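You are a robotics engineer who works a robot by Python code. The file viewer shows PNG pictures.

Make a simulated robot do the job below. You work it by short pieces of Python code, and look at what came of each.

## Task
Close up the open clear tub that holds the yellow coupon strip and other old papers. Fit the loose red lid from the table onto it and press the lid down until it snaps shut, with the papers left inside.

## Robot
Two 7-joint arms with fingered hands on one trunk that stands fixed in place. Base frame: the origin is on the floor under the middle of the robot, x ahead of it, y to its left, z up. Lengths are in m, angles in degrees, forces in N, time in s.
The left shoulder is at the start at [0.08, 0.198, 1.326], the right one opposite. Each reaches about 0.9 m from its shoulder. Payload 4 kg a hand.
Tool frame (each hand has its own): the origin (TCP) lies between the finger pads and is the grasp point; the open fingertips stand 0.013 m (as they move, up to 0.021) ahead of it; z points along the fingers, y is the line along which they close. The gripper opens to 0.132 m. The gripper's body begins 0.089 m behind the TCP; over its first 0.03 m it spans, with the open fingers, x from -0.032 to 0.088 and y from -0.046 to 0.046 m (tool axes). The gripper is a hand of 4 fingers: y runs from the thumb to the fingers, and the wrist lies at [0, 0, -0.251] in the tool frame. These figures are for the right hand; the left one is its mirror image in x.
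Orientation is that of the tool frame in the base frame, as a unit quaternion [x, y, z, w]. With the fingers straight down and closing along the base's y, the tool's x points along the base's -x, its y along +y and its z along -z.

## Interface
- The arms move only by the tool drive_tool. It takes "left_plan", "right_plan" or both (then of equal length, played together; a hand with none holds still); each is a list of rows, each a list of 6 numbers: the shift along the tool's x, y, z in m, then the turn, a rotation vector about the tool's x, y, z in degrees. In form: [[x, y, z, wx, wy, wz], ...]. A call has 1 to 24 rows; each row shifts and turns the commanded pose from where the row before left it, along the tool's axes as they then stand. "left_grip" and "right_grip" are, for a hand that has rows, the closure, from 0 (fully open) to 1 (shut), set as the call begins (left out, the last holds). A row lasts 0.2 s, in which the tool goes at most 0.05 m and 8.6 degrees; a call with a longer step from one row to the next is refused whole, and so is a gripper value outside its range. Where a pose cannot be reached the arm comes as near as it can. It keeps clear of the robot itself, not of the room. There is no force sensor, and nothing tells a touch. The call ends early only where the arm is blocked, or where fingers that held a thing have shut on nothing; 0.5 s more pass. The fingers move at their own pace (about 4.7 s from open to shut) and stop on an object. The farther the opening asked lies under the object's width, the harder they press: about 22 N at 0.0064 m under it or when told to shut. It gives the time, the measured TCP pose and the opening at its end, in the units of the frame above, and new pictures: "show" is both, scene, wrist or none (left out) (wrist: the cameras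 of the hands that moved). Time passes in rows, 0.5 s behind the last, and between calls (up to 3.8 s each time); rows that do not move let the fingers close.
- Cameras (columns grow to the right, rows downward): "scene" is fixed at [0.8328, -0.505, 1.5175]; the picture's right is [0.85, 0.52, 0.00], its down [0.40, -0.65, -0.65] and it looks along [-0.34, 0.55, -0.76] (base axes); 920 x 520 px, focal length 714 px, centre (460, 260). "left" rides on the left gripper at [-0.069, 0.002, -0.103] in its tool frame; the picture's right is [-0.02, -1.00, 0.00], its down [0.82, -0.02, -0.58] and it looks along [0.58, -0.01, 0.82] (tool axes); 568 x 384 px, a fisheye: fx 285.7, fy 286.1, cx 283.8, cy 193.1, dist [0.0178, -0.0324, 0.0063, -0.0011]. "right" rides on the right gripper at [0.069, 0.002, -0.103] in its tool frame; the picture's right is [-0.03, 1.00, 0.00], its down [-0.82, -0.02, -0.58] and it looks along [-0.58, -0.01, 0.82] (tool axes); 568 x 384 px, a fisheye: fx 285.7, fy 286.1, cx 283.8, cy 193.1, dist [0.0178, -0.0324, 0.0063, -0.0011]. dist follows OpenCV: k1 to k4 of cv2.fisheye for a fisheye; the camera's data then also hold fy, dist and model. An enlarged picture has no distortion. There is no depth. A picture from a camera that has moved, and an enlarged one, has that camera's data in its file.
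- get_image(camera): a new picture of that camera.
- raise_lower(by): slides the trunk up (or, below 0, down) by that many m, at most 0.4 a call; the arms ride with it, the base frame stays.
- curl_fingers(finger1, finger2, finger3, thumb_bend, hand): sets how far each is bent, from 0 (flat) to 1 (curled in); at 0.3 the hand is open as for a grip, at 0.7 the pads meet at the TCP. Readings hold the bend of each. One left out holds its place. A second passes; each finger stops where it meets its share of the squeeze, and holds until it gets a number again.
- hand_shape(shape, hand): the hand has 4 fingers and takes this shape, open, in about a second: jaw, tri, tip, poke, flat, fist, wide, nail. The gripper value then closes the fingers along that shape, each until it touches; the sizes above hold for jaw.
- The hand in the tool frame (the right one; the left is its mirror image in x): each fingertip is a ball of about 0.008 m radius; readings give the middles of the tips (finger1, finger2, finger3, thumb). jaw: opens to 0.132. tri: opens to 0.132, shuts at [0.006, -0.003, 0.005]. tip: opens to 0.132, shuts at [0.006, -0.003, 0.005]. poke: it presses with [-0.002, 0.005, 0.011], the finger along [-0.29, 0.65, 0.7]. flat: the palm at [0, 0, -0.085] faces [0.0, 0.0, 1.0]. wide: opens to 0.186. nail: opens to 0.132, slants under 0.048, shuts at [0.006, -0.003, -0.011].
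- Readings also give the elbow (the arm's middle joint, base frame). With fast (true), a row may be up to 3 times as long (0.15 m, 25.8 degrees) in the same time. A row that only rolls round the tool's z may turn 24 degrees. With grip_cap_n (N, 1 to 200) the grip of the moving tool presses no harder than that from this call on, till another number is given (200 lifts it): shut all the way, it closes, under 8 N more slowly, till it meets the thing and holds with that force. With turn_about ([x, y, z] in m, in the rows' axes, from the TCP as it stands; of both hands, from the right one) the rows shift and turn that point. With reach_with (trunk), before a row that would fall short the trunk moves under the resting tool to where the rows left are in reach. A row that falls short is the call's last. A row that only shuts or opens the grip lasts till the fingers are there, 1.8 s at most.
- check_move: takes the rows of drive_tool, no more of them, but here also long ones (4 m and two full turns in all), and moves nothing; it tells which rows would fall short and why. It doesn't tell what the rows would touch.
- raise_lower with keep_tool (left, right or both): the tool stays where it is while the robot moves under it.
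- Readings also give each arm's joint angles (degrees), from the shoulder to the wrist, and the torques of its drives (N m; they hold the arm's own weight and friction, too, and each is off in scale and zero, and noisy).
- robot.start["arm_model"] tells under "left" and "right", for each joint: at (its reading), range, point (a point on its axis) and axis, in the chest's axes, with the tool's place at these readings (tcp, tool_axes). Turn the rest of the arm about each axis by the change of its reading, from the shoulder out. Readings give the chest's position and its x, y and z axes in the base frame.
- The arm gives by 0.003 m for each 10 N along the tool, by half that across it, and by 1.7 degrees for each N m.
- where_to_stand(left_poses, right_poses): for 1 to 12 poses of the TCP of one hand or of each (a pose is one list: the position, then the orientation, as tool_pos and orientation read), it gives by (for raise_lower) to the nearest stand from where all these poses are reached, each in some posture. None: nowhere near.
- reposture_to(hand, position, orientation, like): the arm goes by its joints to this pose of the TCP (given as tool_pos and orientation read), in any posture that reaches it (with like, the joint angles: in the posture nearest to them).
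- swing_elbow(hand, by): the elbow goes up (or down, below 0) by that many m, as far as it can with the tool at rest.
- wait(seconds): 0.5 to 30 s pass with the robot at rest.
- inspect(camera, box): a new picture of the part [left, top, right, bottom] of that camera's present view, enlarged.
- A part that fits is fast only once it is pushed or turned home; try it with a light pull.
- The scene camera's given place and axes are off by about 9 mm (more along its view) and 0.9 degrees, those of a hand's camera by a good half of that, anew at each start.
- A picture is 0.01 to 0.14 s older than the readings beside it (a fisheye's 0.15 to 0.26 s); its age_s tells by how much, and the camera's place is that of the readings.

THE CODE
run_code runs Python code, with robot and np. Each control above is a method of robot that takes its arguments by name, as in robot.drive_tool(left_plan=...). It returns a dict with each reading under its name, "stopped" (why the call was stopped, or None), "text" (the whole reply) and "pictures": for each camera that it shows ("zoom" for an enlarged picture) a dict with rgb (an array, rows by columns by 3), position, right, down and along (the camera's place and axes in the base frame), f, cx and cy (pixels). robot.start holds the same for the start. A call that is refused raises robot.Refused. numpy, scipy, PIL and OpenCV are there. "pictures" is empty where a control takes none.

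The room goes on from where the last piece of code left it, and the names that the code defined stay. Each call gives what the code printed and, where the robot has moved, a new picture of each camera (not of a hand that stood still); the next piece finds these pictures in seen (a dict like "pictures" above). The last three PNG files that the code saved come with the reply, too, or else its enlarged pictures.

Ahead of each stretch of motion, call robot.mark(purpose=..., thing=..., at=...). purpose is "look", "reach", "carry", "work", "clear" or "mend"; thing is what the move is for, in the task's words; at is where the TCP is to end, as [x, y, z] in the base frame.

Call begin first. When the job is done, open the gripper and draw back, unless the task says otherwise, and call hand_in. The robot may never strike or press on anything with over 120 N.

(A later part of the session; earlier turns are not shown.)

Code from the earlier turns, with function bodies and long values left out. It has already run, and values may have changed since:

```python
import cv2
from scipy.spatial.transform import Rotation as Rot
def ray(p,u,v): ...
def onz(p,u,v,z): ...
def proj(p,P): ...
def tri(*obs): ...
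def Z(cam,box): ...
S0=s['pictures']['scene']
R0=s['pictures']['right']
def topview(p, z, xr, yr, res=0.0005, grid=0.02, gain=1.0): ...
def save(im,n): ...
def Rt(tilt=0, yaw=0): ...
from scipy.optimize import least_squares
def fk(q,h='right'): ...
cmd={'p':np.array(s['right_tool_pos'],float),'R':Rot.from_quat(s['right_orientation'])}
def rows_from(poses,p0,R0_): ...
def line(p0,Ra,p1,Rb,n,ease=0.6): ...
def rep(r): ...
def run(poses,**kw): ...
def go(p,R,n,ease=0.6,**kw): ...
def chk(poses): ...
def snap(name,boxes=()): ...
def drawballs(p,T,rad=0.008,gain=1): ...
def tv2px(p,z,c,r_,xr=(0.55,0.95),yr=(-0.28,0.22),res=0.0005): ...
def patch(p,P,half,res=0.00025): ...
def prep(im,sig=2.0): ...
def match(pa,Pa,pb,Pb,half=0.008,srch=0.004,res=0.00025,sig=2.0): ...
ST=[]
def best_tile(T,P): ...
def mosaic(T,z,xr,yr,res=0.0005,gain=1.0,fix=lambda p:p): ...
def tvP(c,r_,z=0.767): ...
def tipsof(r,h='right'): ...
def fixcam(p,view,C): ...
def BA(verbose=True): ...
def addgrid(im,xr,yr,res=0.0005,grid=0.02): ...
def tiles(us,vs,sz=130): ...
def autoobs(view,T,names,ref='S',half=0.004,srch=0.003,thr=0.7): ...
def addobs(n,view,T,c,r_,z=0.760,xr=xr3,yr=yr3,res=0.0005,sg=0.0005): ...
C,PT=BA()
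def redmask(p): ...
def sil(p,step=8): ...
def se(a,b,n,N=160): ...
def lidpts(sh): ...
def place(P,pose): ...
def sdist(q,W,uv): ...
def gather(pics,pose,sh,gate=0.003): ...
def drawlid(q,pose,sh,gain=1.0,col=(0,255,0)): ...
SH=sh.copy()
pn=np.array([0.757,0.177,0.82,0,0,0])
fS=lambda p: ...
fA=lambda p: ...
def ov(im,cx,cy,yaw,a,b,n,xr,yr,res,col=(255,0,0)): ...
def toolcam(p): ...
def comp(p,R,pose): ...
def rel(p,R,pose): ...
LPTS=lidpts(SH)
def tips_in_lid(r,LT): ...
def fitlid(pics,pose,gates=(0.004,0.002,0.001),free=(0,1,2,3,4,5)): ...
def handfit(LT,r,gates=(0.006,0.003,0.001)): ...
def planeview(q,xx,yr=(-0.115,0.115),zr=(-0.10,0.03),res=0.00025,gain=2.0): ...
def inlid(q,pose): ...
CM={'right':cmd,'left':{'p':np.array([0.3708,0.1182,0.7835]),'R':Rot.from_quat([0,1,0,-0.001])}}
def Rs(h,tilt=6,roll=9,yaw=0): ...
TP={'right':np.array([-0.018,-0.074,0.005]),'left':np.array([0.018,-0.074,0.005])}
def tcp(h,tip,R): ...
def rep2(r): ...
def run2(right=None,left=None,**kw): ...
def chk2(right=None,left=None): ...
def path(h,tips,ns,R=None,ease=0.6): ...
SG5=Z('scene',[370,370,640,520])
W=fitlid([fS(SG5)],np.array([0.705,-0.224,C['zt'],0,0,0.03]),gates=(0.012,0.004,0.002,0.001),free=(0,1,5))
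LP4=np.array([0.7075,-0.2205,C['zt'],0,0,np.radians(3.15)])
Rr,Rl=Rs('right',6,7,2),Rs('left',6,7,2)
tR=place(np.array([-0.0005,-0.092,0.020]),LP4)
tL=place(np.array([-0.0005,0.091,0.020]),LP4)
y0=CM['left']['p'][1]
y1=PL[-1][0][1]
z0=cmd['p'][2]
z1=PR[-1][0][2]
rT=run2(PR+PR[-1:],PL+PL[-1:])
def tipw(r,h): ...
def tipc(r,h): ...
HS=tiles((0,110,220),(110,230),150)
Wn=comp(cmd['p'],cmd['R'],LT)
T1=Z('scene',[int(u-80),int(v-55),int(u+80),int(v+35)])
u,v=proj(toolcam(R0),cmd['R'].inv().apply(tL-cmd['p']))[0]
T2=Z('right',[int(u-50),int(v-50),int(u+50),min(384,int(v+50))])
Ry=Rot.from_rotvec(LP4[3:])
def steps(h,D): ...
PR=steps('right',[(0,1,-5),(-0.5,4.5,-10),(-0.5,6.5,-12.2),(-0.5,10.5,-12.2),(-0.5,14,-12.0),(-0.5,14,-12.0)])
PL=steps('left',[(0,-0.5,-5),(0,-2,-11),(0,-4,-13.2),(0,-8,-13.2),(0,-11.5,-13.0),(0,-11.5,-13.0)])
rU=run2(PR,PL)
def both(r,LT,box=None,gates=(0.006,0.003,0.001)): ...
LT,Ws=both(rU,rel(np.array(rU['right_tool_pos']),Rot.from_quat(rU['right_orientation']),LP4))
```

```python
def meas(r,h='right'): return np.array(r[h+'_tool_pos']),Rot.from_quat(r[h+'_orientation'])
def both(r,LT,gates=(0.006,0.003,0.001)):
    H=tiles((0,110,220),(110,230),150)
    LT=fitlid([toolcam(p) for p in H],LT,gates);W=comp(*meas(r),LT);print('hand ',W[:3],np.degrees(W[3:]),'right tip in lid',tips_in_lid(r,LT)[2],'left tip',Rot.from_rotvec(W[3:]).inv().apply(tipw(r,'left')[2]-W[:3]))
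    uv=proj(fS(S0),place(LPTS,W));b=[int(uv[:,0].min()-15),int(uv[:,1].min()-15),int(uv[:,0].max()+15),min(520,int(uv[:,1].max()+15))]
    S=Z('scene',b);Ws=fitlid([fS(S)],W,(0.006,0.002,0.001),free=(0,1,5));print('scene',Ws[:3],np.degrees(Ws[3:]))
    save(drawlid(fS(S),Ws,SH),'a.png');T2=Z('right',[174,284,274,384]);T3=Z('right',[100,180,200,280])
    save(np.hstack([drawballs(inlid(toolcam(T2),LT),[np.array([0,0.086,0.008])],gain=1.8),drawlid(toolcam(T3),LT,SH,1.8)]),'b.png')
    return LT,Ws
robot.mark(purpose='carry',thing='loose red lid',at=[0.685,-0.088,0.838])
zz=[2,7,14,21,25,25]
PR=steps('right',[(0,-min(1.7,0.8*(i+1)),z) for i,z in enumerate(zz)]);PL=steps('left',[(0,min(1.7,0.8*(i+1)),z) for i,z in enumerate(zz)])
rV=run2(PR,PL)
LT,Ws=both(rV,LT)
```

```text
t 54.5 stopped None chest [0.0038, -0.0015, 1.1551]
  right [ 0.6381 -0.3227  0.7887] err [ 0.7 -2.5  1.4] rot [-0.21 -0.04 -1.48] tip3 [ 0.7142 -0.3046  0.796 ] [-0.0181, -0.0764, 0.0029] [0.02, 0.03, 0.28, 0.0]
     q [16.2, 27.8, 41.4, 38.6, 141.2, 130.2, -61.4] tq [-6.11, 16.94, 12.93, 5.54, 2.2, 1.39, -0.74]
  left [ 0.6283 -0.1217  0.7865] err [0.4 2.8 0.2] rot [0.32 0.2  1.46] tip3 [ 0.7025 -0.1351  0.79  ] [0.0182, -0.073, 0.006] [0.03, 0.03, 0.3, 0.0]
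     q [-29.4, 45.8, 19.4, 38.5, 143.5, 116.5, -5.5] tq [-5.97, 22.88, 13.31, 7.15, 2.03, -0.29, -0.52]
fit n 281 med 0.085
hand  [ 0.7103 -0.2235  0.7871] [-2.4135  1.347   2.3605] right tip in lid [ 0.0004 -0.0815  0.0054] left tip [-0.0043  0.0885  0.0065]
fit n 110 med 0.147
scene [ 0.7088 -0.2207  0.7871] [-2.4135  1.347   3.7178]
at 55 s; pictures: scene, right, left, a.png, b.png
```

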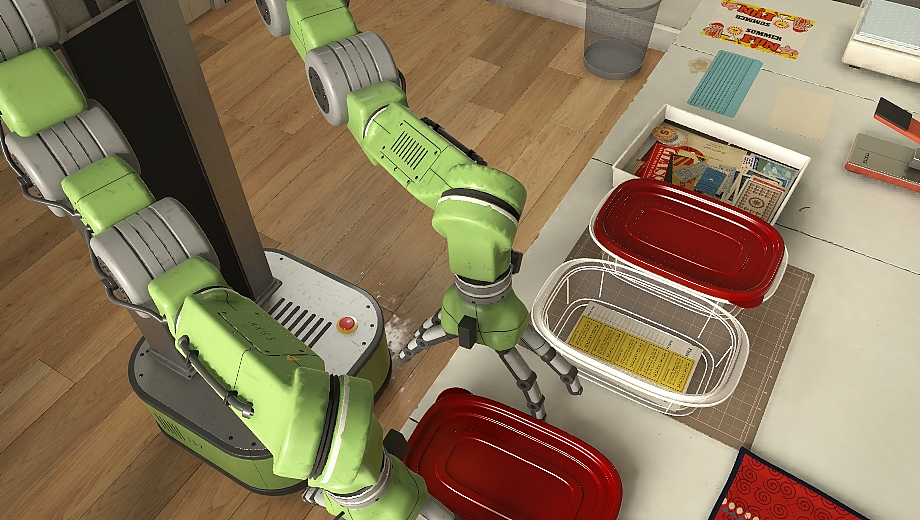

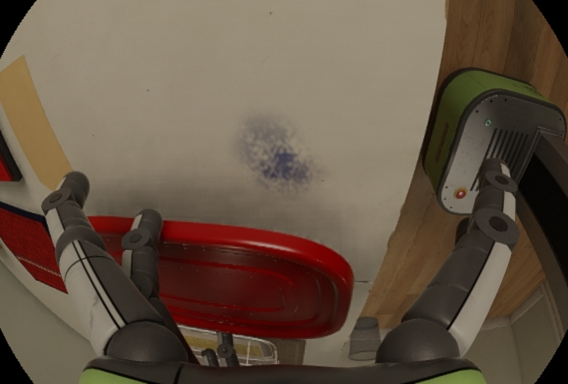

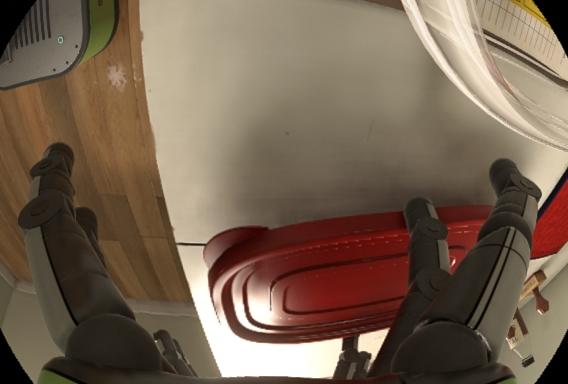

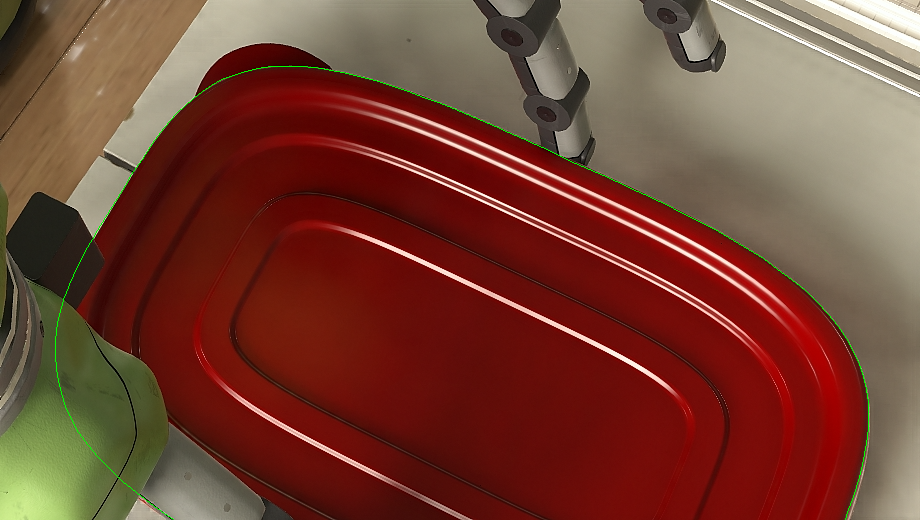

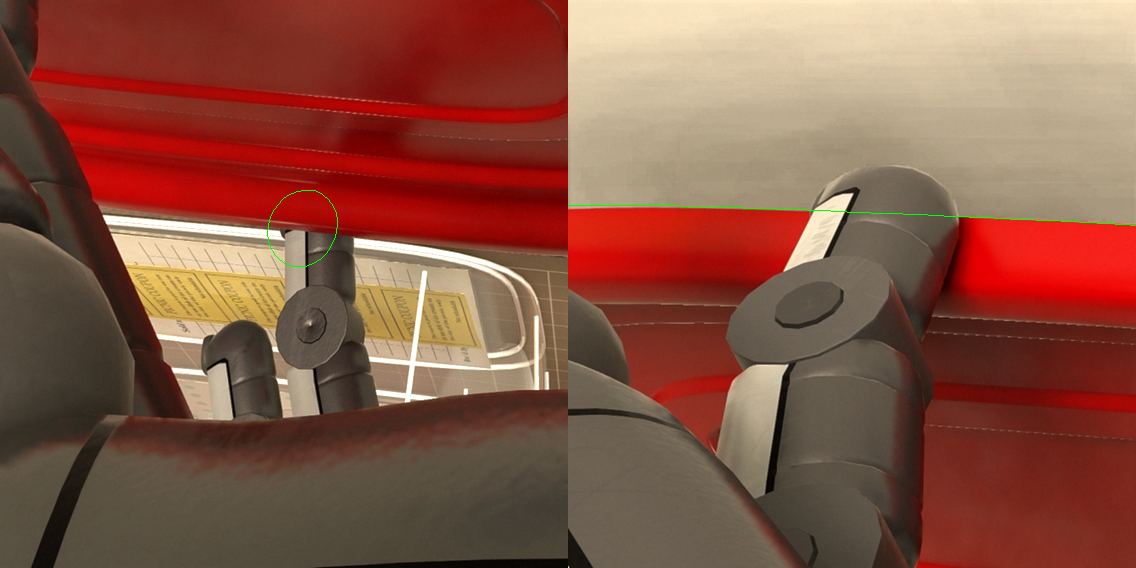

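```python
from scipy.ndimage import map_coordinates,gaussian_filter
def ringfit(T,z,init,xr=(0.62,0.895),yr=(-0.08,0.11),res=0.00025,w=0.0025):
    g=mosaic(T,z,xr,yr,res=res,fix=fS).astype(float).min(2);g=gaussian_filter(g,2)-gaussian_filter(g,8);x=np.array(init,float)
    for it in range(4):
        P=place(np.c_[se(x[3],x[4],x[5],300),np.zeros(300)],np.array([x[0],x[1],0,0,0,x[2]]))[:,:2]
        t=np.roll(P,-1,0)-np.roll(P,1,0);n=np.c_[t[:,1],-t[:,0]];n/=np.linalg.norm(n,axis=1)[:,None];d=np.linspace(-w,w,41)
        Q=P[:,None]+n[:,None]*d[None,:,None];v=map_coordinates(g,[(xr[1]-Q[...,0])/res,(yr[1]-Q[...,1])/res],order=1)
        k=v.argmax(1);ok=(v.max(1)>12)&(k>0)&(k<40);E=Q[np.arange(300),k][ok]
        def f(y):
            L=(E-y[:2])@np.array([[np.cos(y[2]),-np.sin(y[2])],[np.sin(y[2]),np.cos(y[2])]]);r=(np.abs(L[:,0]/y[3])**y[5]+np.abs(L[:,1]/y[4])**y[5])**(1/y[5]);return (r-1)*np.linalg.norm(L,axis=1)*1000
        so=least_squares(f,x,x_scale=[1e-3,1e-3,1e-2,1e-3,1e-3,0.1],loss='cauchy',f_scale=0.3);x=so.x
    print('ring z',z,x,'yaw',np.degrees(x[2]).round(2),len(E),np.median(np.abs(so.fun)).round(2));return x
fl=ringfit(ST,0.8215,[0.7575,0.013,0.014,0.1248,0.0805,3.5])
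bt=ringfit(ST,0.765,[0.7572,0.013,0.014,0.0975,0.0615,3.5],w=0.003)
def joint(r,W0,gates=(0.004,0.002,0.001),tipcon=True):
    H=[toolcam(p) for p in tiles((0,110,220),(110,230),150)]
    uv=proj(fS(S0),place(LPTS,W0));b=[int(uv[:,0].min()-20),int(uv[:,1].min()-20),int(uv[:,0].max()+20),min(520,int(uv[:,1].max()+20))];S=fS(Z('scene',b))
    p,R=meas(r);x=np.zeros(12);sc=np.array([1e-3]*3+[1e-2]*3+[1e-3]*3+[3e-3]*3);tl=tipw(r,'left')[2]
    def un(x):
        y=x*sc;W=W0+y[:6];return W,rel(p+y[6:9],Rot.from_rotvec(y[9:])*R,W)
    for gate in gates:
        W,L=un(x);GS=gather([S],W,SH,gate);GH=gather(H,L,SH,gate)
        def f(x):
            W,L=un(x);A=place(LPTS,W);B=place(LPTS,L);o=[sdist(q,A,uv)*1000/0.5 for q,uv in GS]+[sdist(q,B,uv)*1000/1.0 for q,uv in GH]+[x[6:]/1.2,x[:6]*0.01]
            if tipcon:
                a=tips_in_lid(r,L)[2];c=Rot.from_rotvec(W[3:]).inv().apply(tl-W[:3]);o.append([(a[1]+0.0855)/0.0004,(c[1]-0.0855)/0.0012,(c[2]-0.0085)/0.0015])
            return np.concatenate(o)
        x=least_squares(f,x+0.01,loss='soft_l1',f_scale=1.0).x
    W,L=un(x);print('lid',W[:3],np.degrees(W[3:]).round(2),'right tip',tips_in_lid(r,L)[2],'left tip',Rot.from_rotvec(W[3:]).inv().apply(tl-W[:3]),'hand corr',x[6:].round(1))
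    save(drawlid(S,W,SH),'a.png');return W,L
W,LT=joint(rV,np.array([0.709,-0.221,0.7855,-0.03,0.02,0.055]))
```

```text
ring z 0.8215 [0.7576 0.0127 0.0146 0.1247 0.0795 3.285 ] yaw 0.84 263 0.14
ring z 0.765 [0.7581 0.0112 0.0146 0.0974 0.0603 4.4394] yaw 0.84 281 0.0
lid [ 0.7086 -0.2198  0.7848] [-1.76  1.52  3.73] right tip [-0.     -0.0853  0.0085] left tip [-0.0008  0.0847  0.0077] hand corr [ 0.5 -1.1 -0.2  0.  -0.7  4.8]
at 55 s; pictures: a.png
```

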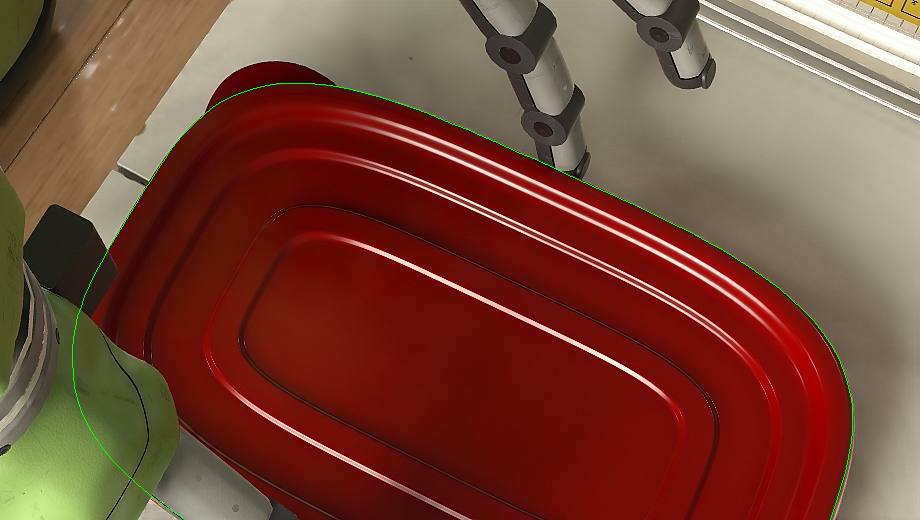

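```python
TUB=np.array([0.7576,0.0128,0.8238,0,0,np.radians(0.84)])
D=np.array([TUB[0],TUB[1],0.853])-W[:3];print(D)
sm=lambda t:(lambda t:3*t*t-2*t**3)(np.clip(t,0,1))
PR=[];PL=[]
for i in range(1,24):
    u=np.clip((i-4)/19,0,1);u=0.35*u+0.65*sm(u);v=sm(i/7);w=sm(i/8)
    d=np.array([D[0]*u,D[1]*u,D[2]*v+0.004*np.sin(np.pi*u)]);e=np.array([0.002,0,0.001])*w
    PR.append((cmd['p']+d-e,cmd['R']));PL.append((CM['left']['p']+d+e,CM['left']['R']))
PR.append(PR[-1]);PL.append(PL[-1])
c=robot.check_move(right_plan=rows_from(PR,cmd['p'],cmd['R']),left_plan=rows_from(PL,CM['left']['p'],CM['left']['R']))['text'];print(c)
assert c.startswith('every row')
rW=run2(PR,PL)
W,LT=joint(rW,np.array([TUB[0],TUB[1],0.853,0,0.02,0.018]),gates=(0.008,0.003,0.001))
```

```text
[0.049  0.2326 0.0682]
every row is in reach
left fingertips at the last pose, as now bent (base frame): [[0.576, 0.121, 0.856], [0.577, 0.085, 0.861], [0.751, 0.091, 0.861], [0.777, 0.13, 0.879]]
right fingertips at the last pose, as now bent (base frame): [[0.582, -0.108, 0.853], [0.581, -0.072, 0.858], [0.759, -0.066, 0.862], [0.784, -0.103, 0.877]]
t 59.8 stopped None chest [0.0047, 0.0003, 1.1549]
  right [ 0.6859 -0.0884  0.8541] err [ 1.5 -0.8 -0.4] rot [-0.44  0.04 -1.65] tip3 [ 0.761  -0.0705  0.8607] [-0.0181, -0.0753, 0.0033] [0.02, 0.03, 0.29, 0.0]
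     q [-7.9, 42.3, 33.4, 36.2, 137.2, 132.6, -39.0] tq [-7.57, 20.0, 14.27, 6.63, 2.58, 1.21, -0.92]
  left [0.6809 0.1114 0.8573] err [2.  3.3 1.8] rot [ 0.39 -0.03  1.64] tip3 [0.7538 0.0981 0.8598] [0.0181, -0.0715, 0.0072] [0.03, 0.03, 0.31, 0.0]
     q [-6.0, 38.9, 36.9, 37.7, 135.5, 134.9, -38.4] tq [-7.76, 19.65, 12.63, 6.66, 2.75, 1.04, -0.63]
lid [0.7583 0.0142 0.8545] [-0.1   3.09  1.44] right tip [ 0.0002 -0.0854  0.0091] left tip [-0.0027  0.0839  0.0052] hand corr [ 0.  -0.7  5.   1.5  9.2  0.2]
at 60 s; pictures: scene, right, left, a.png
```

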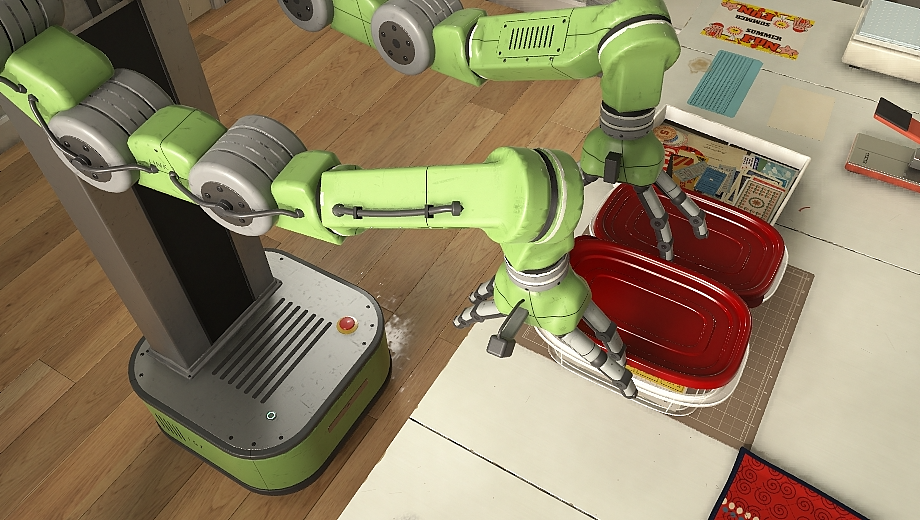

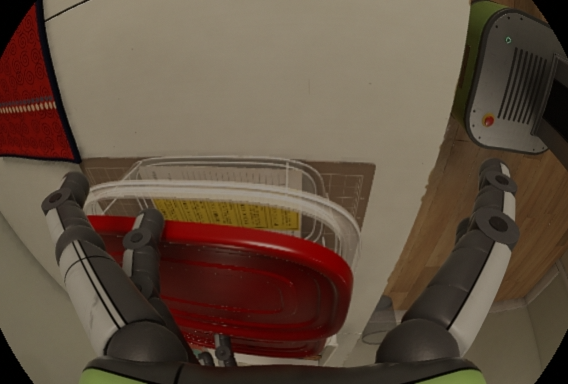

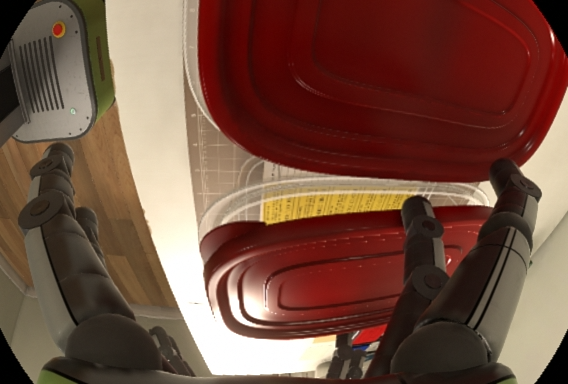

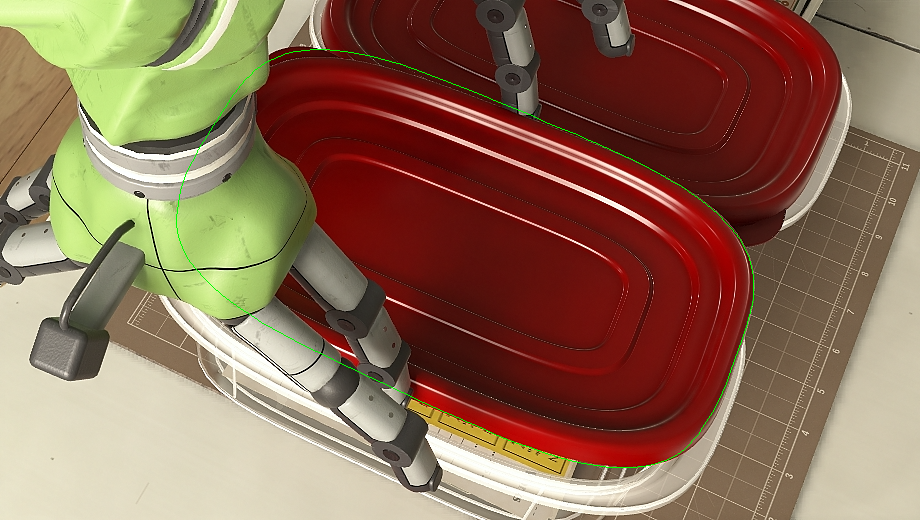

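```python
def worldcam(p,pos,R):
    q=toolcam(p);q['position']=pos+R.apply(q['position'])
    for k in('right','down','along'): q[k]=R.apply(q[k])
    return q
HW=tiles((40,150,260),(130,240),130)
pW,RW=meas(rW)
xr=(0.60,0.93);yr=(-0.10,0.12)
im=mosaic([worldcam(p,pW,RW) for p in HW],0.8215,xr,yr,res=0.0004,gain=1.5);ov(im,*fl,xr,yr,0.0004,(0,0,255))
im2=mosaic([worldcam(p,pW,RW) for p in HW],C['zm'],xr,yr,res=0.0004,gain=1.5)
for n in('gc','n1','sp1','sp4','f1'): cv2.circle(im2,(int((yr[1]-PT[n][1])/0.0004),int((xr[1]-PT[n][0])/0.0004)),5,(0,0,255),1)
save(np.hstack([im,im2]),'a.png')
X1=Z('scene',[560,225,720,315]);X2=Z('scene',[620,290,800,410])
save(np.clip(X1['rgb']*1.6,0,255).astype(np.uint8),'b.png');save(X2['rgb'],'c.png')
```

```text
at 60 s; pictures: a.png, b.png, c.png
```

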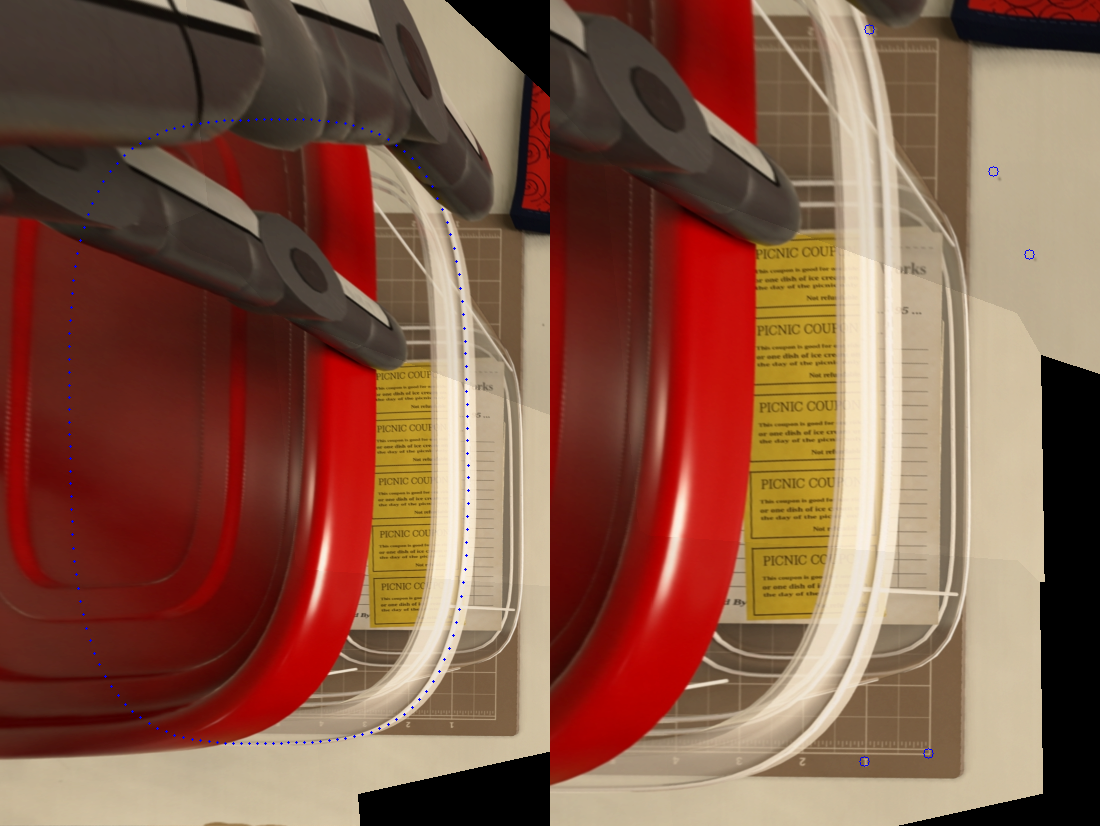

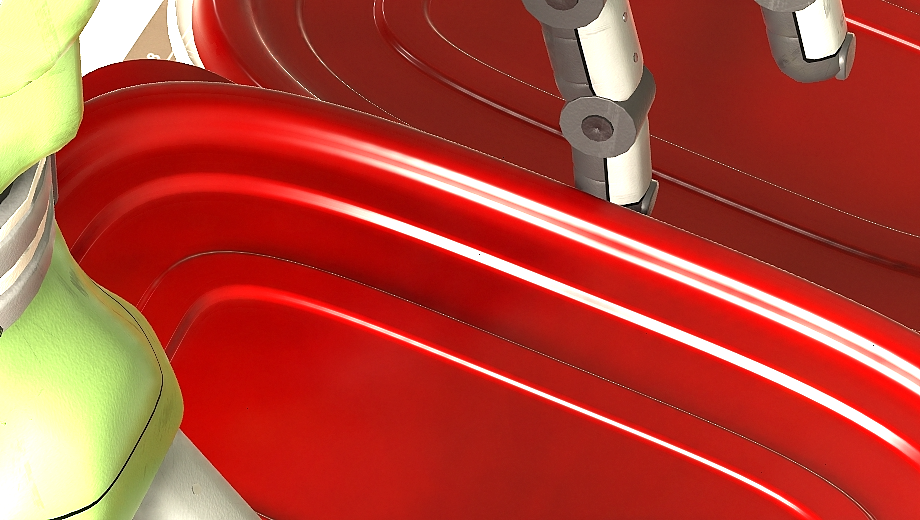

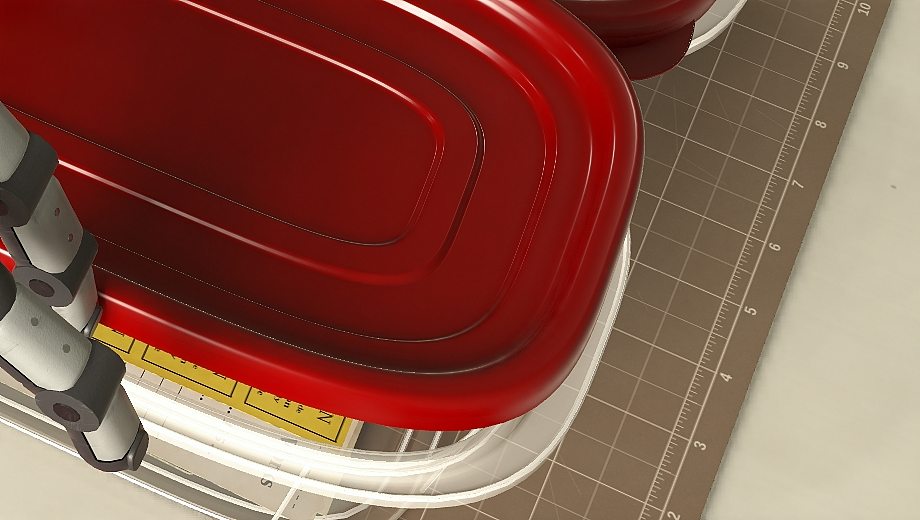

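```python
def joint2(r,W0,Hraw,Spics,manual=(),marks=(),gates=(0.004,0.0015,0.0008),tipcon=True):
    H=[toolcam(p) for p in Hraw];S=[fS(p) for p in Spics]
    p,R=meas(r);x=np.zeros(12);sc=np.array([1e-3]*3+[1e-2]*3+[1e-3]*3+[4e-3]*3);tl=tipw(r,'left')[2]
    def un(x):
        y=x*sc;W=W0+y[:6];pp=p+y[6:9];RR=Rot.from_rotvec(y[9:])*R;return W,rel(pp,RR,W),pp,RR
    for gate in gates:
        W,L,pp,RR=un(x)
        NB=place(LPTS,pn);NBt=RR.inv().apply(NB-pp)
        GS=[(q,uv[sdist(q,NB,uv)>0.012]) for q,uv in gather(S,W,SH,gate)];GH=[(q,uv[sdist(q,NBt,uv)>0.006]) for q,uv in gather(H,L,SH,gate)]
        GS=[g for g in GS if len(g[1])];GH=[g for g in GH if len(g[1])]
        def f(x):
            W,L,pp,RR=un(x);A=place(LPTS,W);B=place(LPTS,L)
            o=[sdist(q,A,uv)*1000/0.5 for q,uv in GS]+[sdist(q,B,uv)*1000/1.5 for q,uv in GH]+[x[6:]/1.5,x[:6]*0.01]
            o+=[sdist(fS(q),A,np.array(uv,float))*1000/0.25 for q,uv in manual]
            for q,uv,P in marks:
                Pt=RR.inv().apply(P-pp);o.append((proj(q,Pt)[0]-uv)/q['f']*((Pt-q['position'])@q['along'])/0.0005)
            if tipcon:
                a=tips_in_lid(r,L)[2];c=Rot.from_rotvec(W[3:]).inv().apply(tl-W[:3]);o.append([(a[1]+0.0853)/0.0004,(c[1]-0.0853)/0.0015,(c[2]-0.008)/0.0015])
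            return np.concatenate(o)
        so=least_squares(f,x+0.01,loss='soft_l1',f_scale=1.0);x=so.x
    W,L,_,_=un(x);print('lid',W[:3],np.degrees(W[3:]).round(2),'vs tub mm',((W[:3]-TUB[:3])*1000).round(1),'\n right tip',tips_in_lid(r,L)[2],'left tip',Rot.from_rotvec(W[3:]).inv().apply(tl-W[:3]),'hand corr',x[6:].round(1),'n',sum(len(g[1]) for g in GS),sum(len(g[1]) for g in GH),'cost',round(so.cost,1))
    return W,L
marks=[]
for n,(c,r_) in dict(gc=(930,753),n1=(866,762),sp1=(999,178),sp4=(1035,259)).items():
    P=RW.inv().apply(np.array([xr[1]-r_*0.0004,yr[1]-(c-550)*0.0004,C['zm']])-pW);q,_=best_tile([toolcam(p) for p in HW],P);marks.append((q,proj(q,P)[0],PT[n]))
man=[(X1,[(100,97),(160,83),(230,83),(320,100),(420,131),(550,178),(700,235),(800,278),(900,324)])]
W,LT=joint2(rW,np.array([0.758,0.014,0.852,0,0.03,0.025]),HW,[X2],man,marks)
W_,_=joint2(rW,W,HW,[X2],man,marks,tipcon=False)
save(np.vstack([drawlid(fS(X1),W,SH,1.5),drawlid(fS(X2),W,SH)]),'a.png')
save(np.hstack([drawlid(toolcam(HW[i]),LT,SH,1.8) for i in (0,2,5)]),'b.png')
```

```text
lid [0.7585 0.0148 0.8515] [0.04 1.93 2.3 ] vs tub mm [ 0.9  2.  27.7] 
 right tip [-0.0008 -0.0853  0.0091] left tip [-0.0016  0.0834  0.0081] hand corr [ 0.4 -0.2 -0.2  1.8  0.1  0.8] n 92 172 cost 15.8
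lid [0.7585 0.0158 0.8503] [0.14 2.   2.27] vs tub mm [ 0.9  3.  26.5] 
 right tip [-0.0006 -0.0867  0.0103] left tip [-0.0018  0.0824  0.0091] hand corr [ 0.7 -0.6 -0.4  2.7  0.3  1. ] n 93 175 cost 16.2
at 60 s; pictures: a.png, b.png
```

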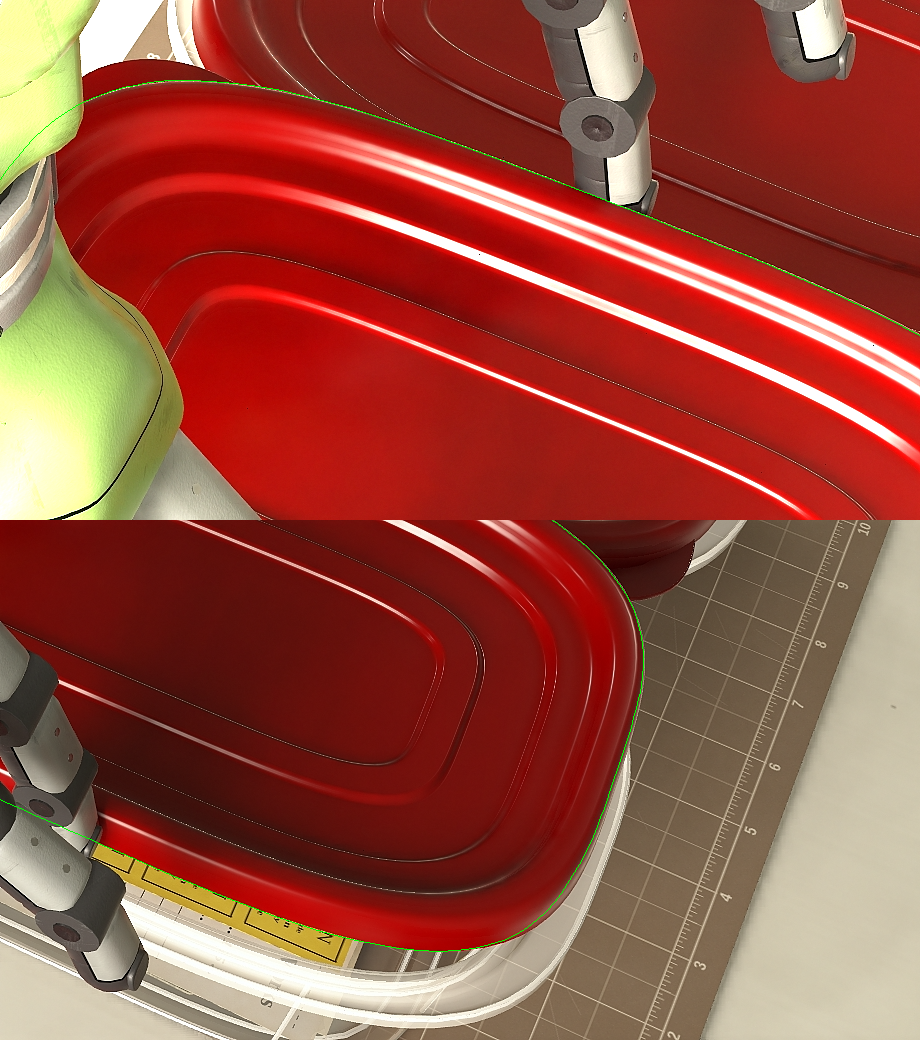

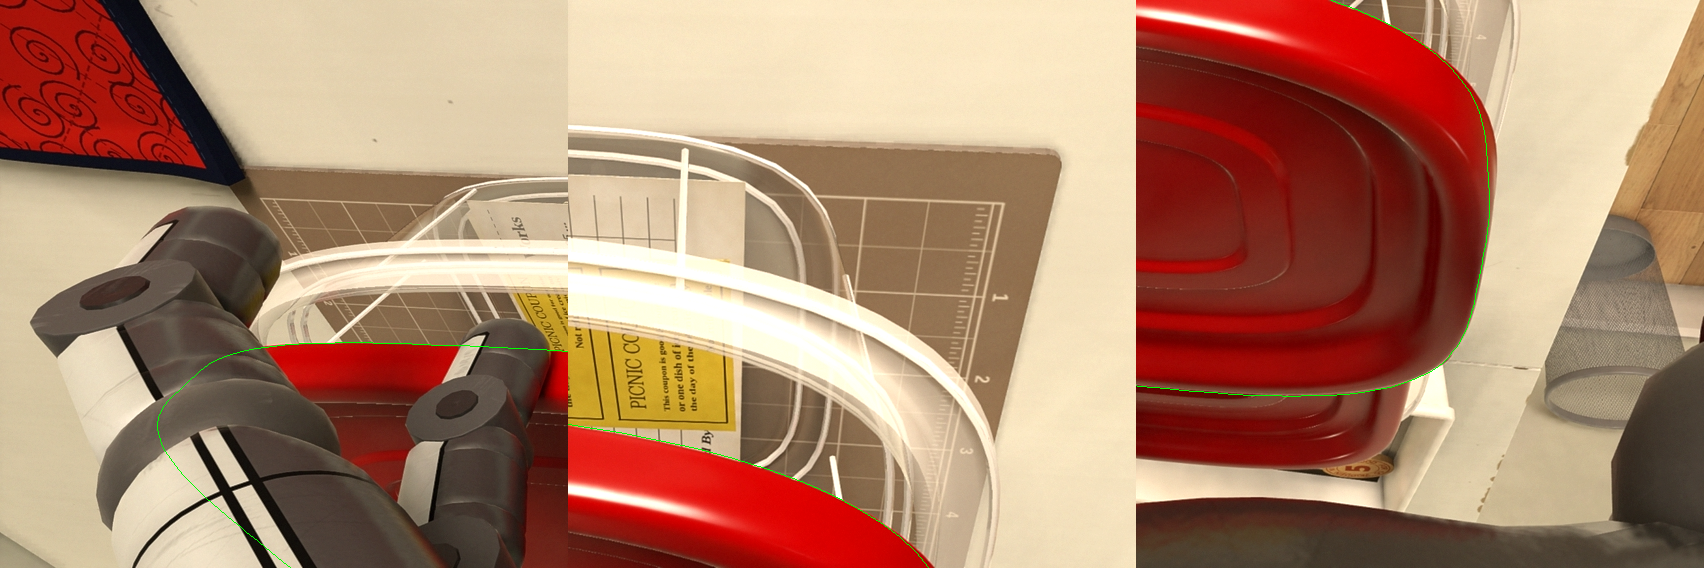

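```python
def adj(h,d,rot=(0,0,0),n=5,hold=1):
    tip=CM[h]['p']+CM[h]['R'].apply(TP[h])+np.array(d)/1000;R=Rot.from_rotvec(np.radians(rot))*CM[h]['R']
    P=line(CM[h]['p'],CM[h]['R'],tcp(h,tip,R),R,n);return P+P[-1:]*hold
rX=run2(adj('right',(-1.5-0.7,-2-2.2,-13),(0,-1.9,0)),adj('left',(-1.5+0.7,-2+2.2,-13),(0,-1.9,0)))
HX=tiles((40,150,260),(130,240),130);X1=Z('scene',[560,230,720,320]);X2=Z('scene',[620,295,800,415])
W,LT=joint2(rX,np.array([0.7576,0.013,0.8385,0.015,0.0,0.018]),HX,[X2])
pW,RW=meas(rX)
im=mosaic([worldcam(p,pW,RW) for p in HX],0.8215,xr,yr,res=0.0004,gain=1.5);ov(im,*fl,xr,yr,0.0004,(0,0,255))
im2=mosaic([worldcam(p,pW,RW) for p in HX],C['zm'],xr,yr,res=0.0004,gain=1.5)
for n in('gc','n1','sp1','sp4','f1'): cv2.circle(im2,(int((yr[1]-PT[n][1])/0.0004),int((xr[1]-PT[n][0])/0.0004)),9,(0,0,255),1)
save(np.hstack([im,im2]),'a.png')
save(np.vstack([np.clip(X1['rgb']*1.6,0,255).astype(np.uint8),drawlid(fS(X2),W,SH)]),'b.png')
```

```text
t 61.5 stopped None chest [0.0045, 0.0001, 1.1549]
  right [ 0.6852 -0.0924  0.839 ] err [ 2.8 -0.6 -0. ] rot [-0.33 -0.11 -1.29] tip3 [ 0.7573 -0.0738  0.8462] [-0.0181, -0.0724, 0.005] [0.02, 0.03, 0.31, 0.0]
     q [-7.7, 38.1, 33.9, 40.2, 138.8, 129.7, -38.1] tq [-5.12, 19.9, 14.12, 6.5, 1.73, 0.64, -0.55]
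  left [0.6786 0.1096 0.8415] err [0.3 1.3 1.5] rot [0.11 0.05 1.17] tip3 [0.7512 0.0957 0.8463] [0.0181, -0.0715, 0.0072] [0.03, 0.03, 0.31, 0.0]
     q [-6.1, 35.3, 36.8, 41.6, 137.5, 131.9, -37.0] tq [-5.14, 19.04, 12.27, 6.36, 1.93, 0.51, -0.33]
lid [0.7544 0.0117 0.8387] [-0.27  1.66  0.99] vs tub mm [-3.2 -1.1 14.9] 
 right tip [-0.0003 -0.0854  0.0078] left tip [-0.0019  0.084   0.008 ] hand corr [-1.6  0.2  1.2  1.6  2.2  0.1] n 96 182 cost 13.3
at 62 s; pictures: scene, right, left, a.png, b.png
```

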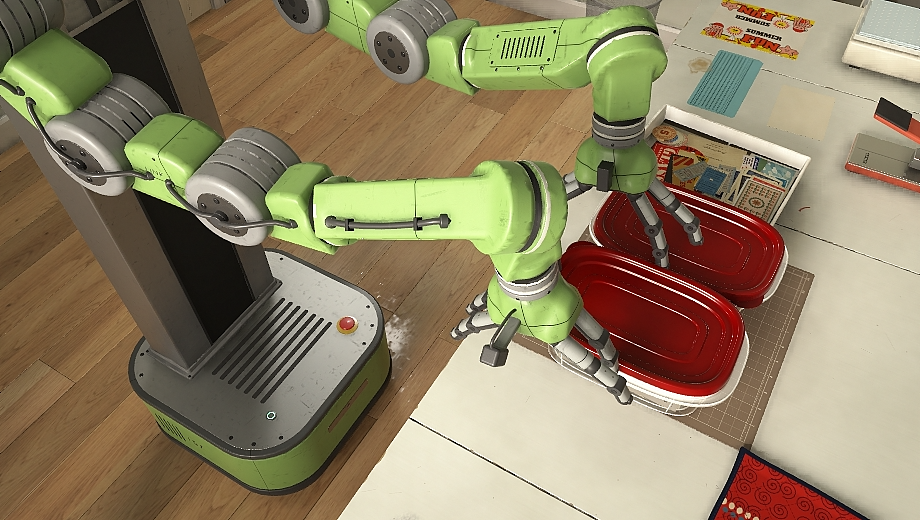

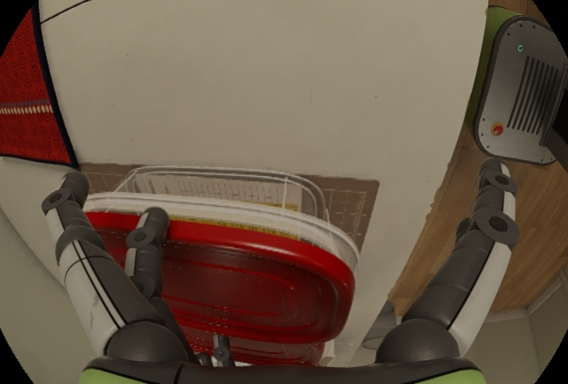

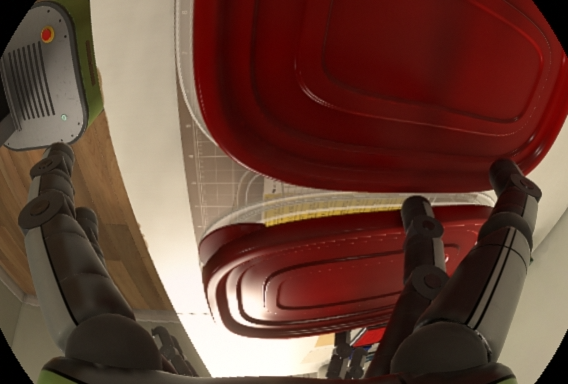

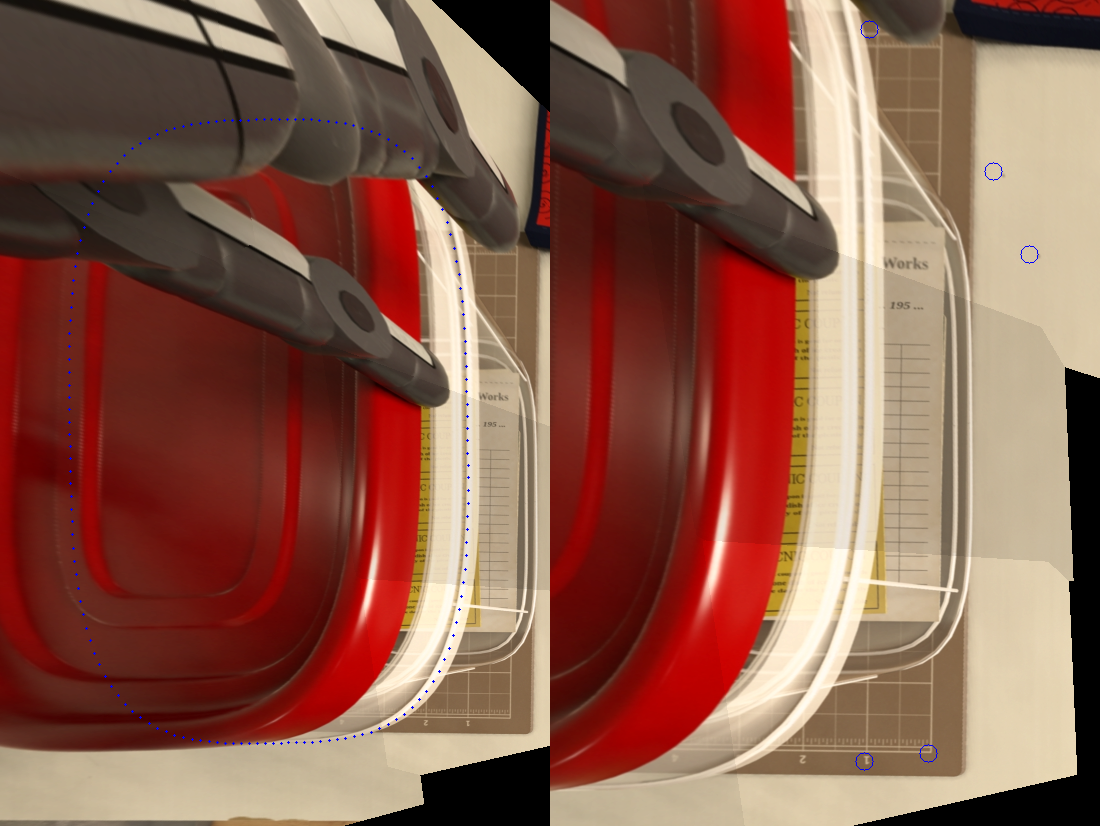

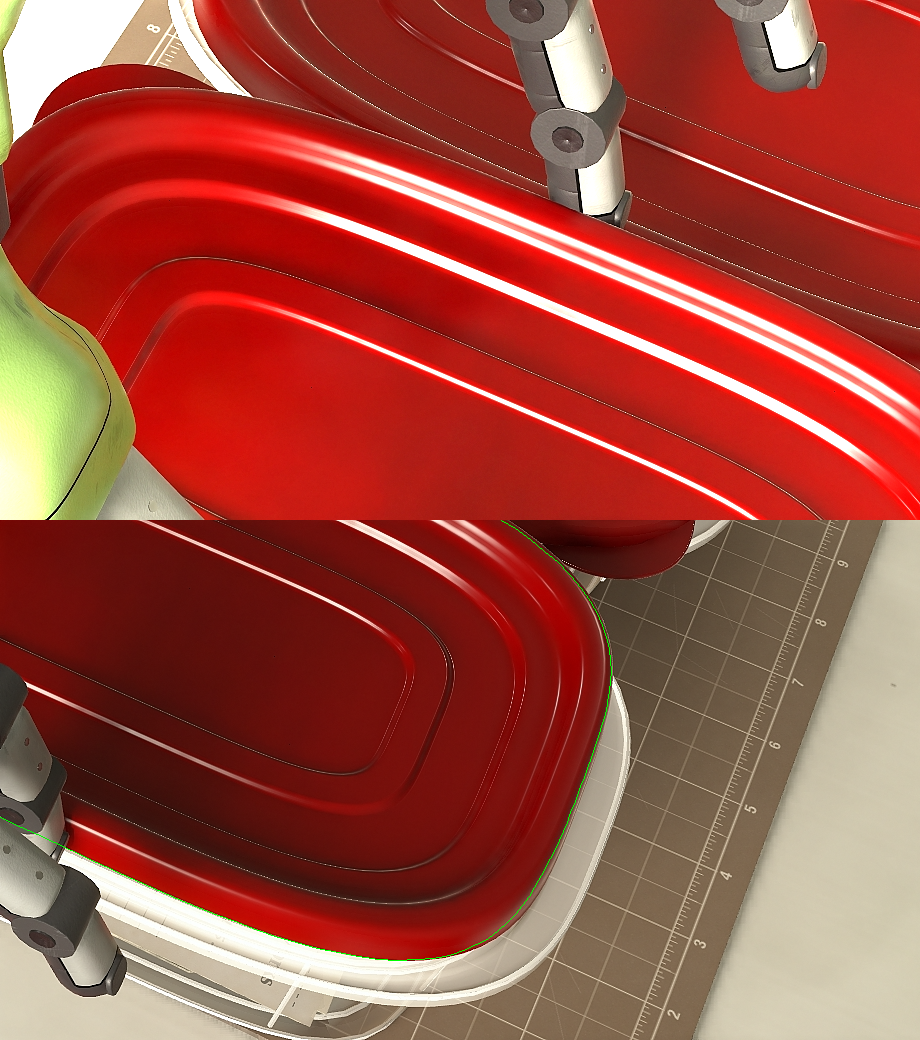

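```python
def mk(D,H,pW,RW):
    o=[]
    for n,(c,r_) in D.items():
        P=RW.inv().apply(np.array([xr[1]-r_*0.0004,yr[1]-(c-550)*0.0004,C['zm']])-pW);q,_=best_tile([toolcam(p) for p in H],P);o.append((q,proj(q,P)[0],PT[n]))
    return o
marks=mk(dict(gc=(932,751),n1=(867,759),sp1=(1003,175),sp4=(1039,256)),HX,pW,RW)
man=[(X1,[(50,115),(100,95),(160,87),(230,93),(300,113),(420,156),(550,205),(700,266),(800,311),(900,360)])]
W,LT=joint2(rX,W,HX,[X2],man,marks)
save(drawlid(fS(X1),W,SH,1.5),'a.png')
```

```text
lid [0.7544 0.0121 0.8385] [0.14 1.92 1.3 ] vs tub mm [-3.2 -0.7 14.7] 
 right tip [ 0.0003 -0.0853  0.0081] left tip [-0.0015  0.0837  0.0076] hand corr [-0.4  0.2  0.3  2.7  1.4  1.6] n 96 173 cost 27.1
at 62 s; pictures: a.png
```

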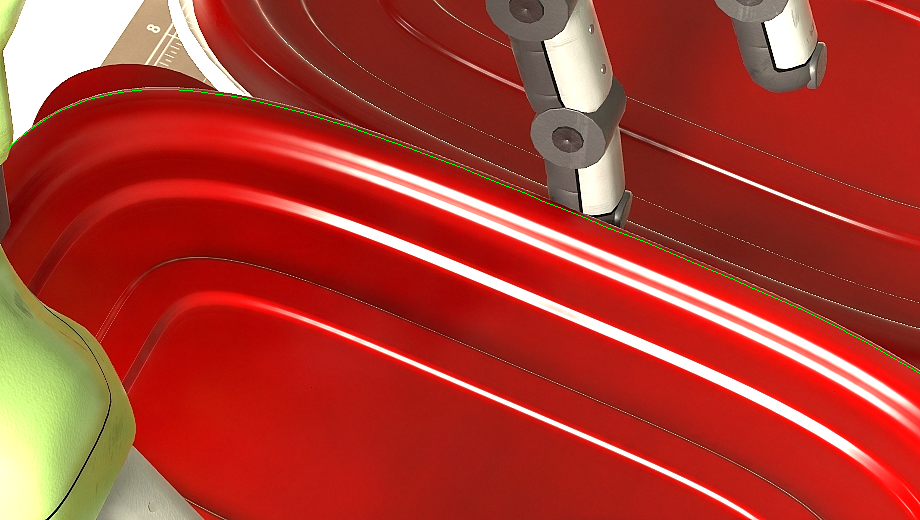

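```python
def dsteps(h,D): return [(CM[h]['p']+np.array(d)/1000,CM[h]['R']) for d in D]
rY=run2(dsteps('right',[(1.5,0,-0.5),(2.4,0,-2.5),(2.4,-0.3,-6),(2.4,-0.5,-9.5),(2.4,-0.5,-9.5)]),dsteps('left',[(1.8,0.7,-0.3),(3.2,1.2,-1),(3.2,1.4,-2.3),(3.2,1.5,-3.5),(3.2,1.5,-3.5)]))
HY=tiles((40,150,260),(130,240),130);Y1=Z('scene',[560,230,720,320]);Y2=Z('scene',[620,295,800,415])
W,LT=joint2(rY,np.array([0.7572,0.0128,0.8322,0.035,0.025,0.016]),HY,[Y2])
YL=Z('left',[170,110,400,340]);YR=Z('right',[170,140,400,370])
save(np.vstack([drawlid(fS(Y1),W,SH,1.5),drawlid(fS(Y2),W,SH)]),'b.png');save(np.hstack([YL['rgb'],np.clip(YR['rgb']*1.5,0,255).astype(np.uint8)]),'a.png')
```

```text
t 63.1 stopped None chest [0.0044, 0.0001, 1.1549]
  right [ 0.6852 -0.0933  0.8289] err [ 0.4 -1.  -0.6] rot [-0.35  0.03 -0.96] tip3 [ 0.7556 -0.0745  0.8369] [-0.018, -0.0709, 0.0038] [0.02, 0.03, 0.32, 0.0]
     q [-7.7, 38.4, 32.4, 40.3, 140.0, 127.9, -37.2] tq [-4.54, 20.54, 13.96, 6.24, 1.54, 0.43, -0.48]
  left [0.6817 0.111  0.8381] err [0.2 1.2 1.6] rot [-0.03 -0.13  0.93] tip3 [0.7542 0.0968 0.8432] [0.0181, -0.0715, 0.0072] [0.03, 0.03, 0.31, 0.0]
     q [-6.0, 36.0, 35.7, 41.4, 138.3, 130.7, -36.5] tq [-4.63, 19.24, 11.98, 6.16, 1.68, 0.42, -0.33]
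lid [0.7562 0.0126 0.8327] [2.27 2.09 0.39] vs tub mm [-1.4 -0.2  8.9] 
 right tip [-0.001  -0.0853  0.0088] left tip [-0.0017  0.0845  0.0071] hand corr [ 0.6  1.2  1.   1.5 -0.4  1.3] n 97 186 cost 9.6
at 63 s; pictures: scene, right, left, b.png, a.png
```

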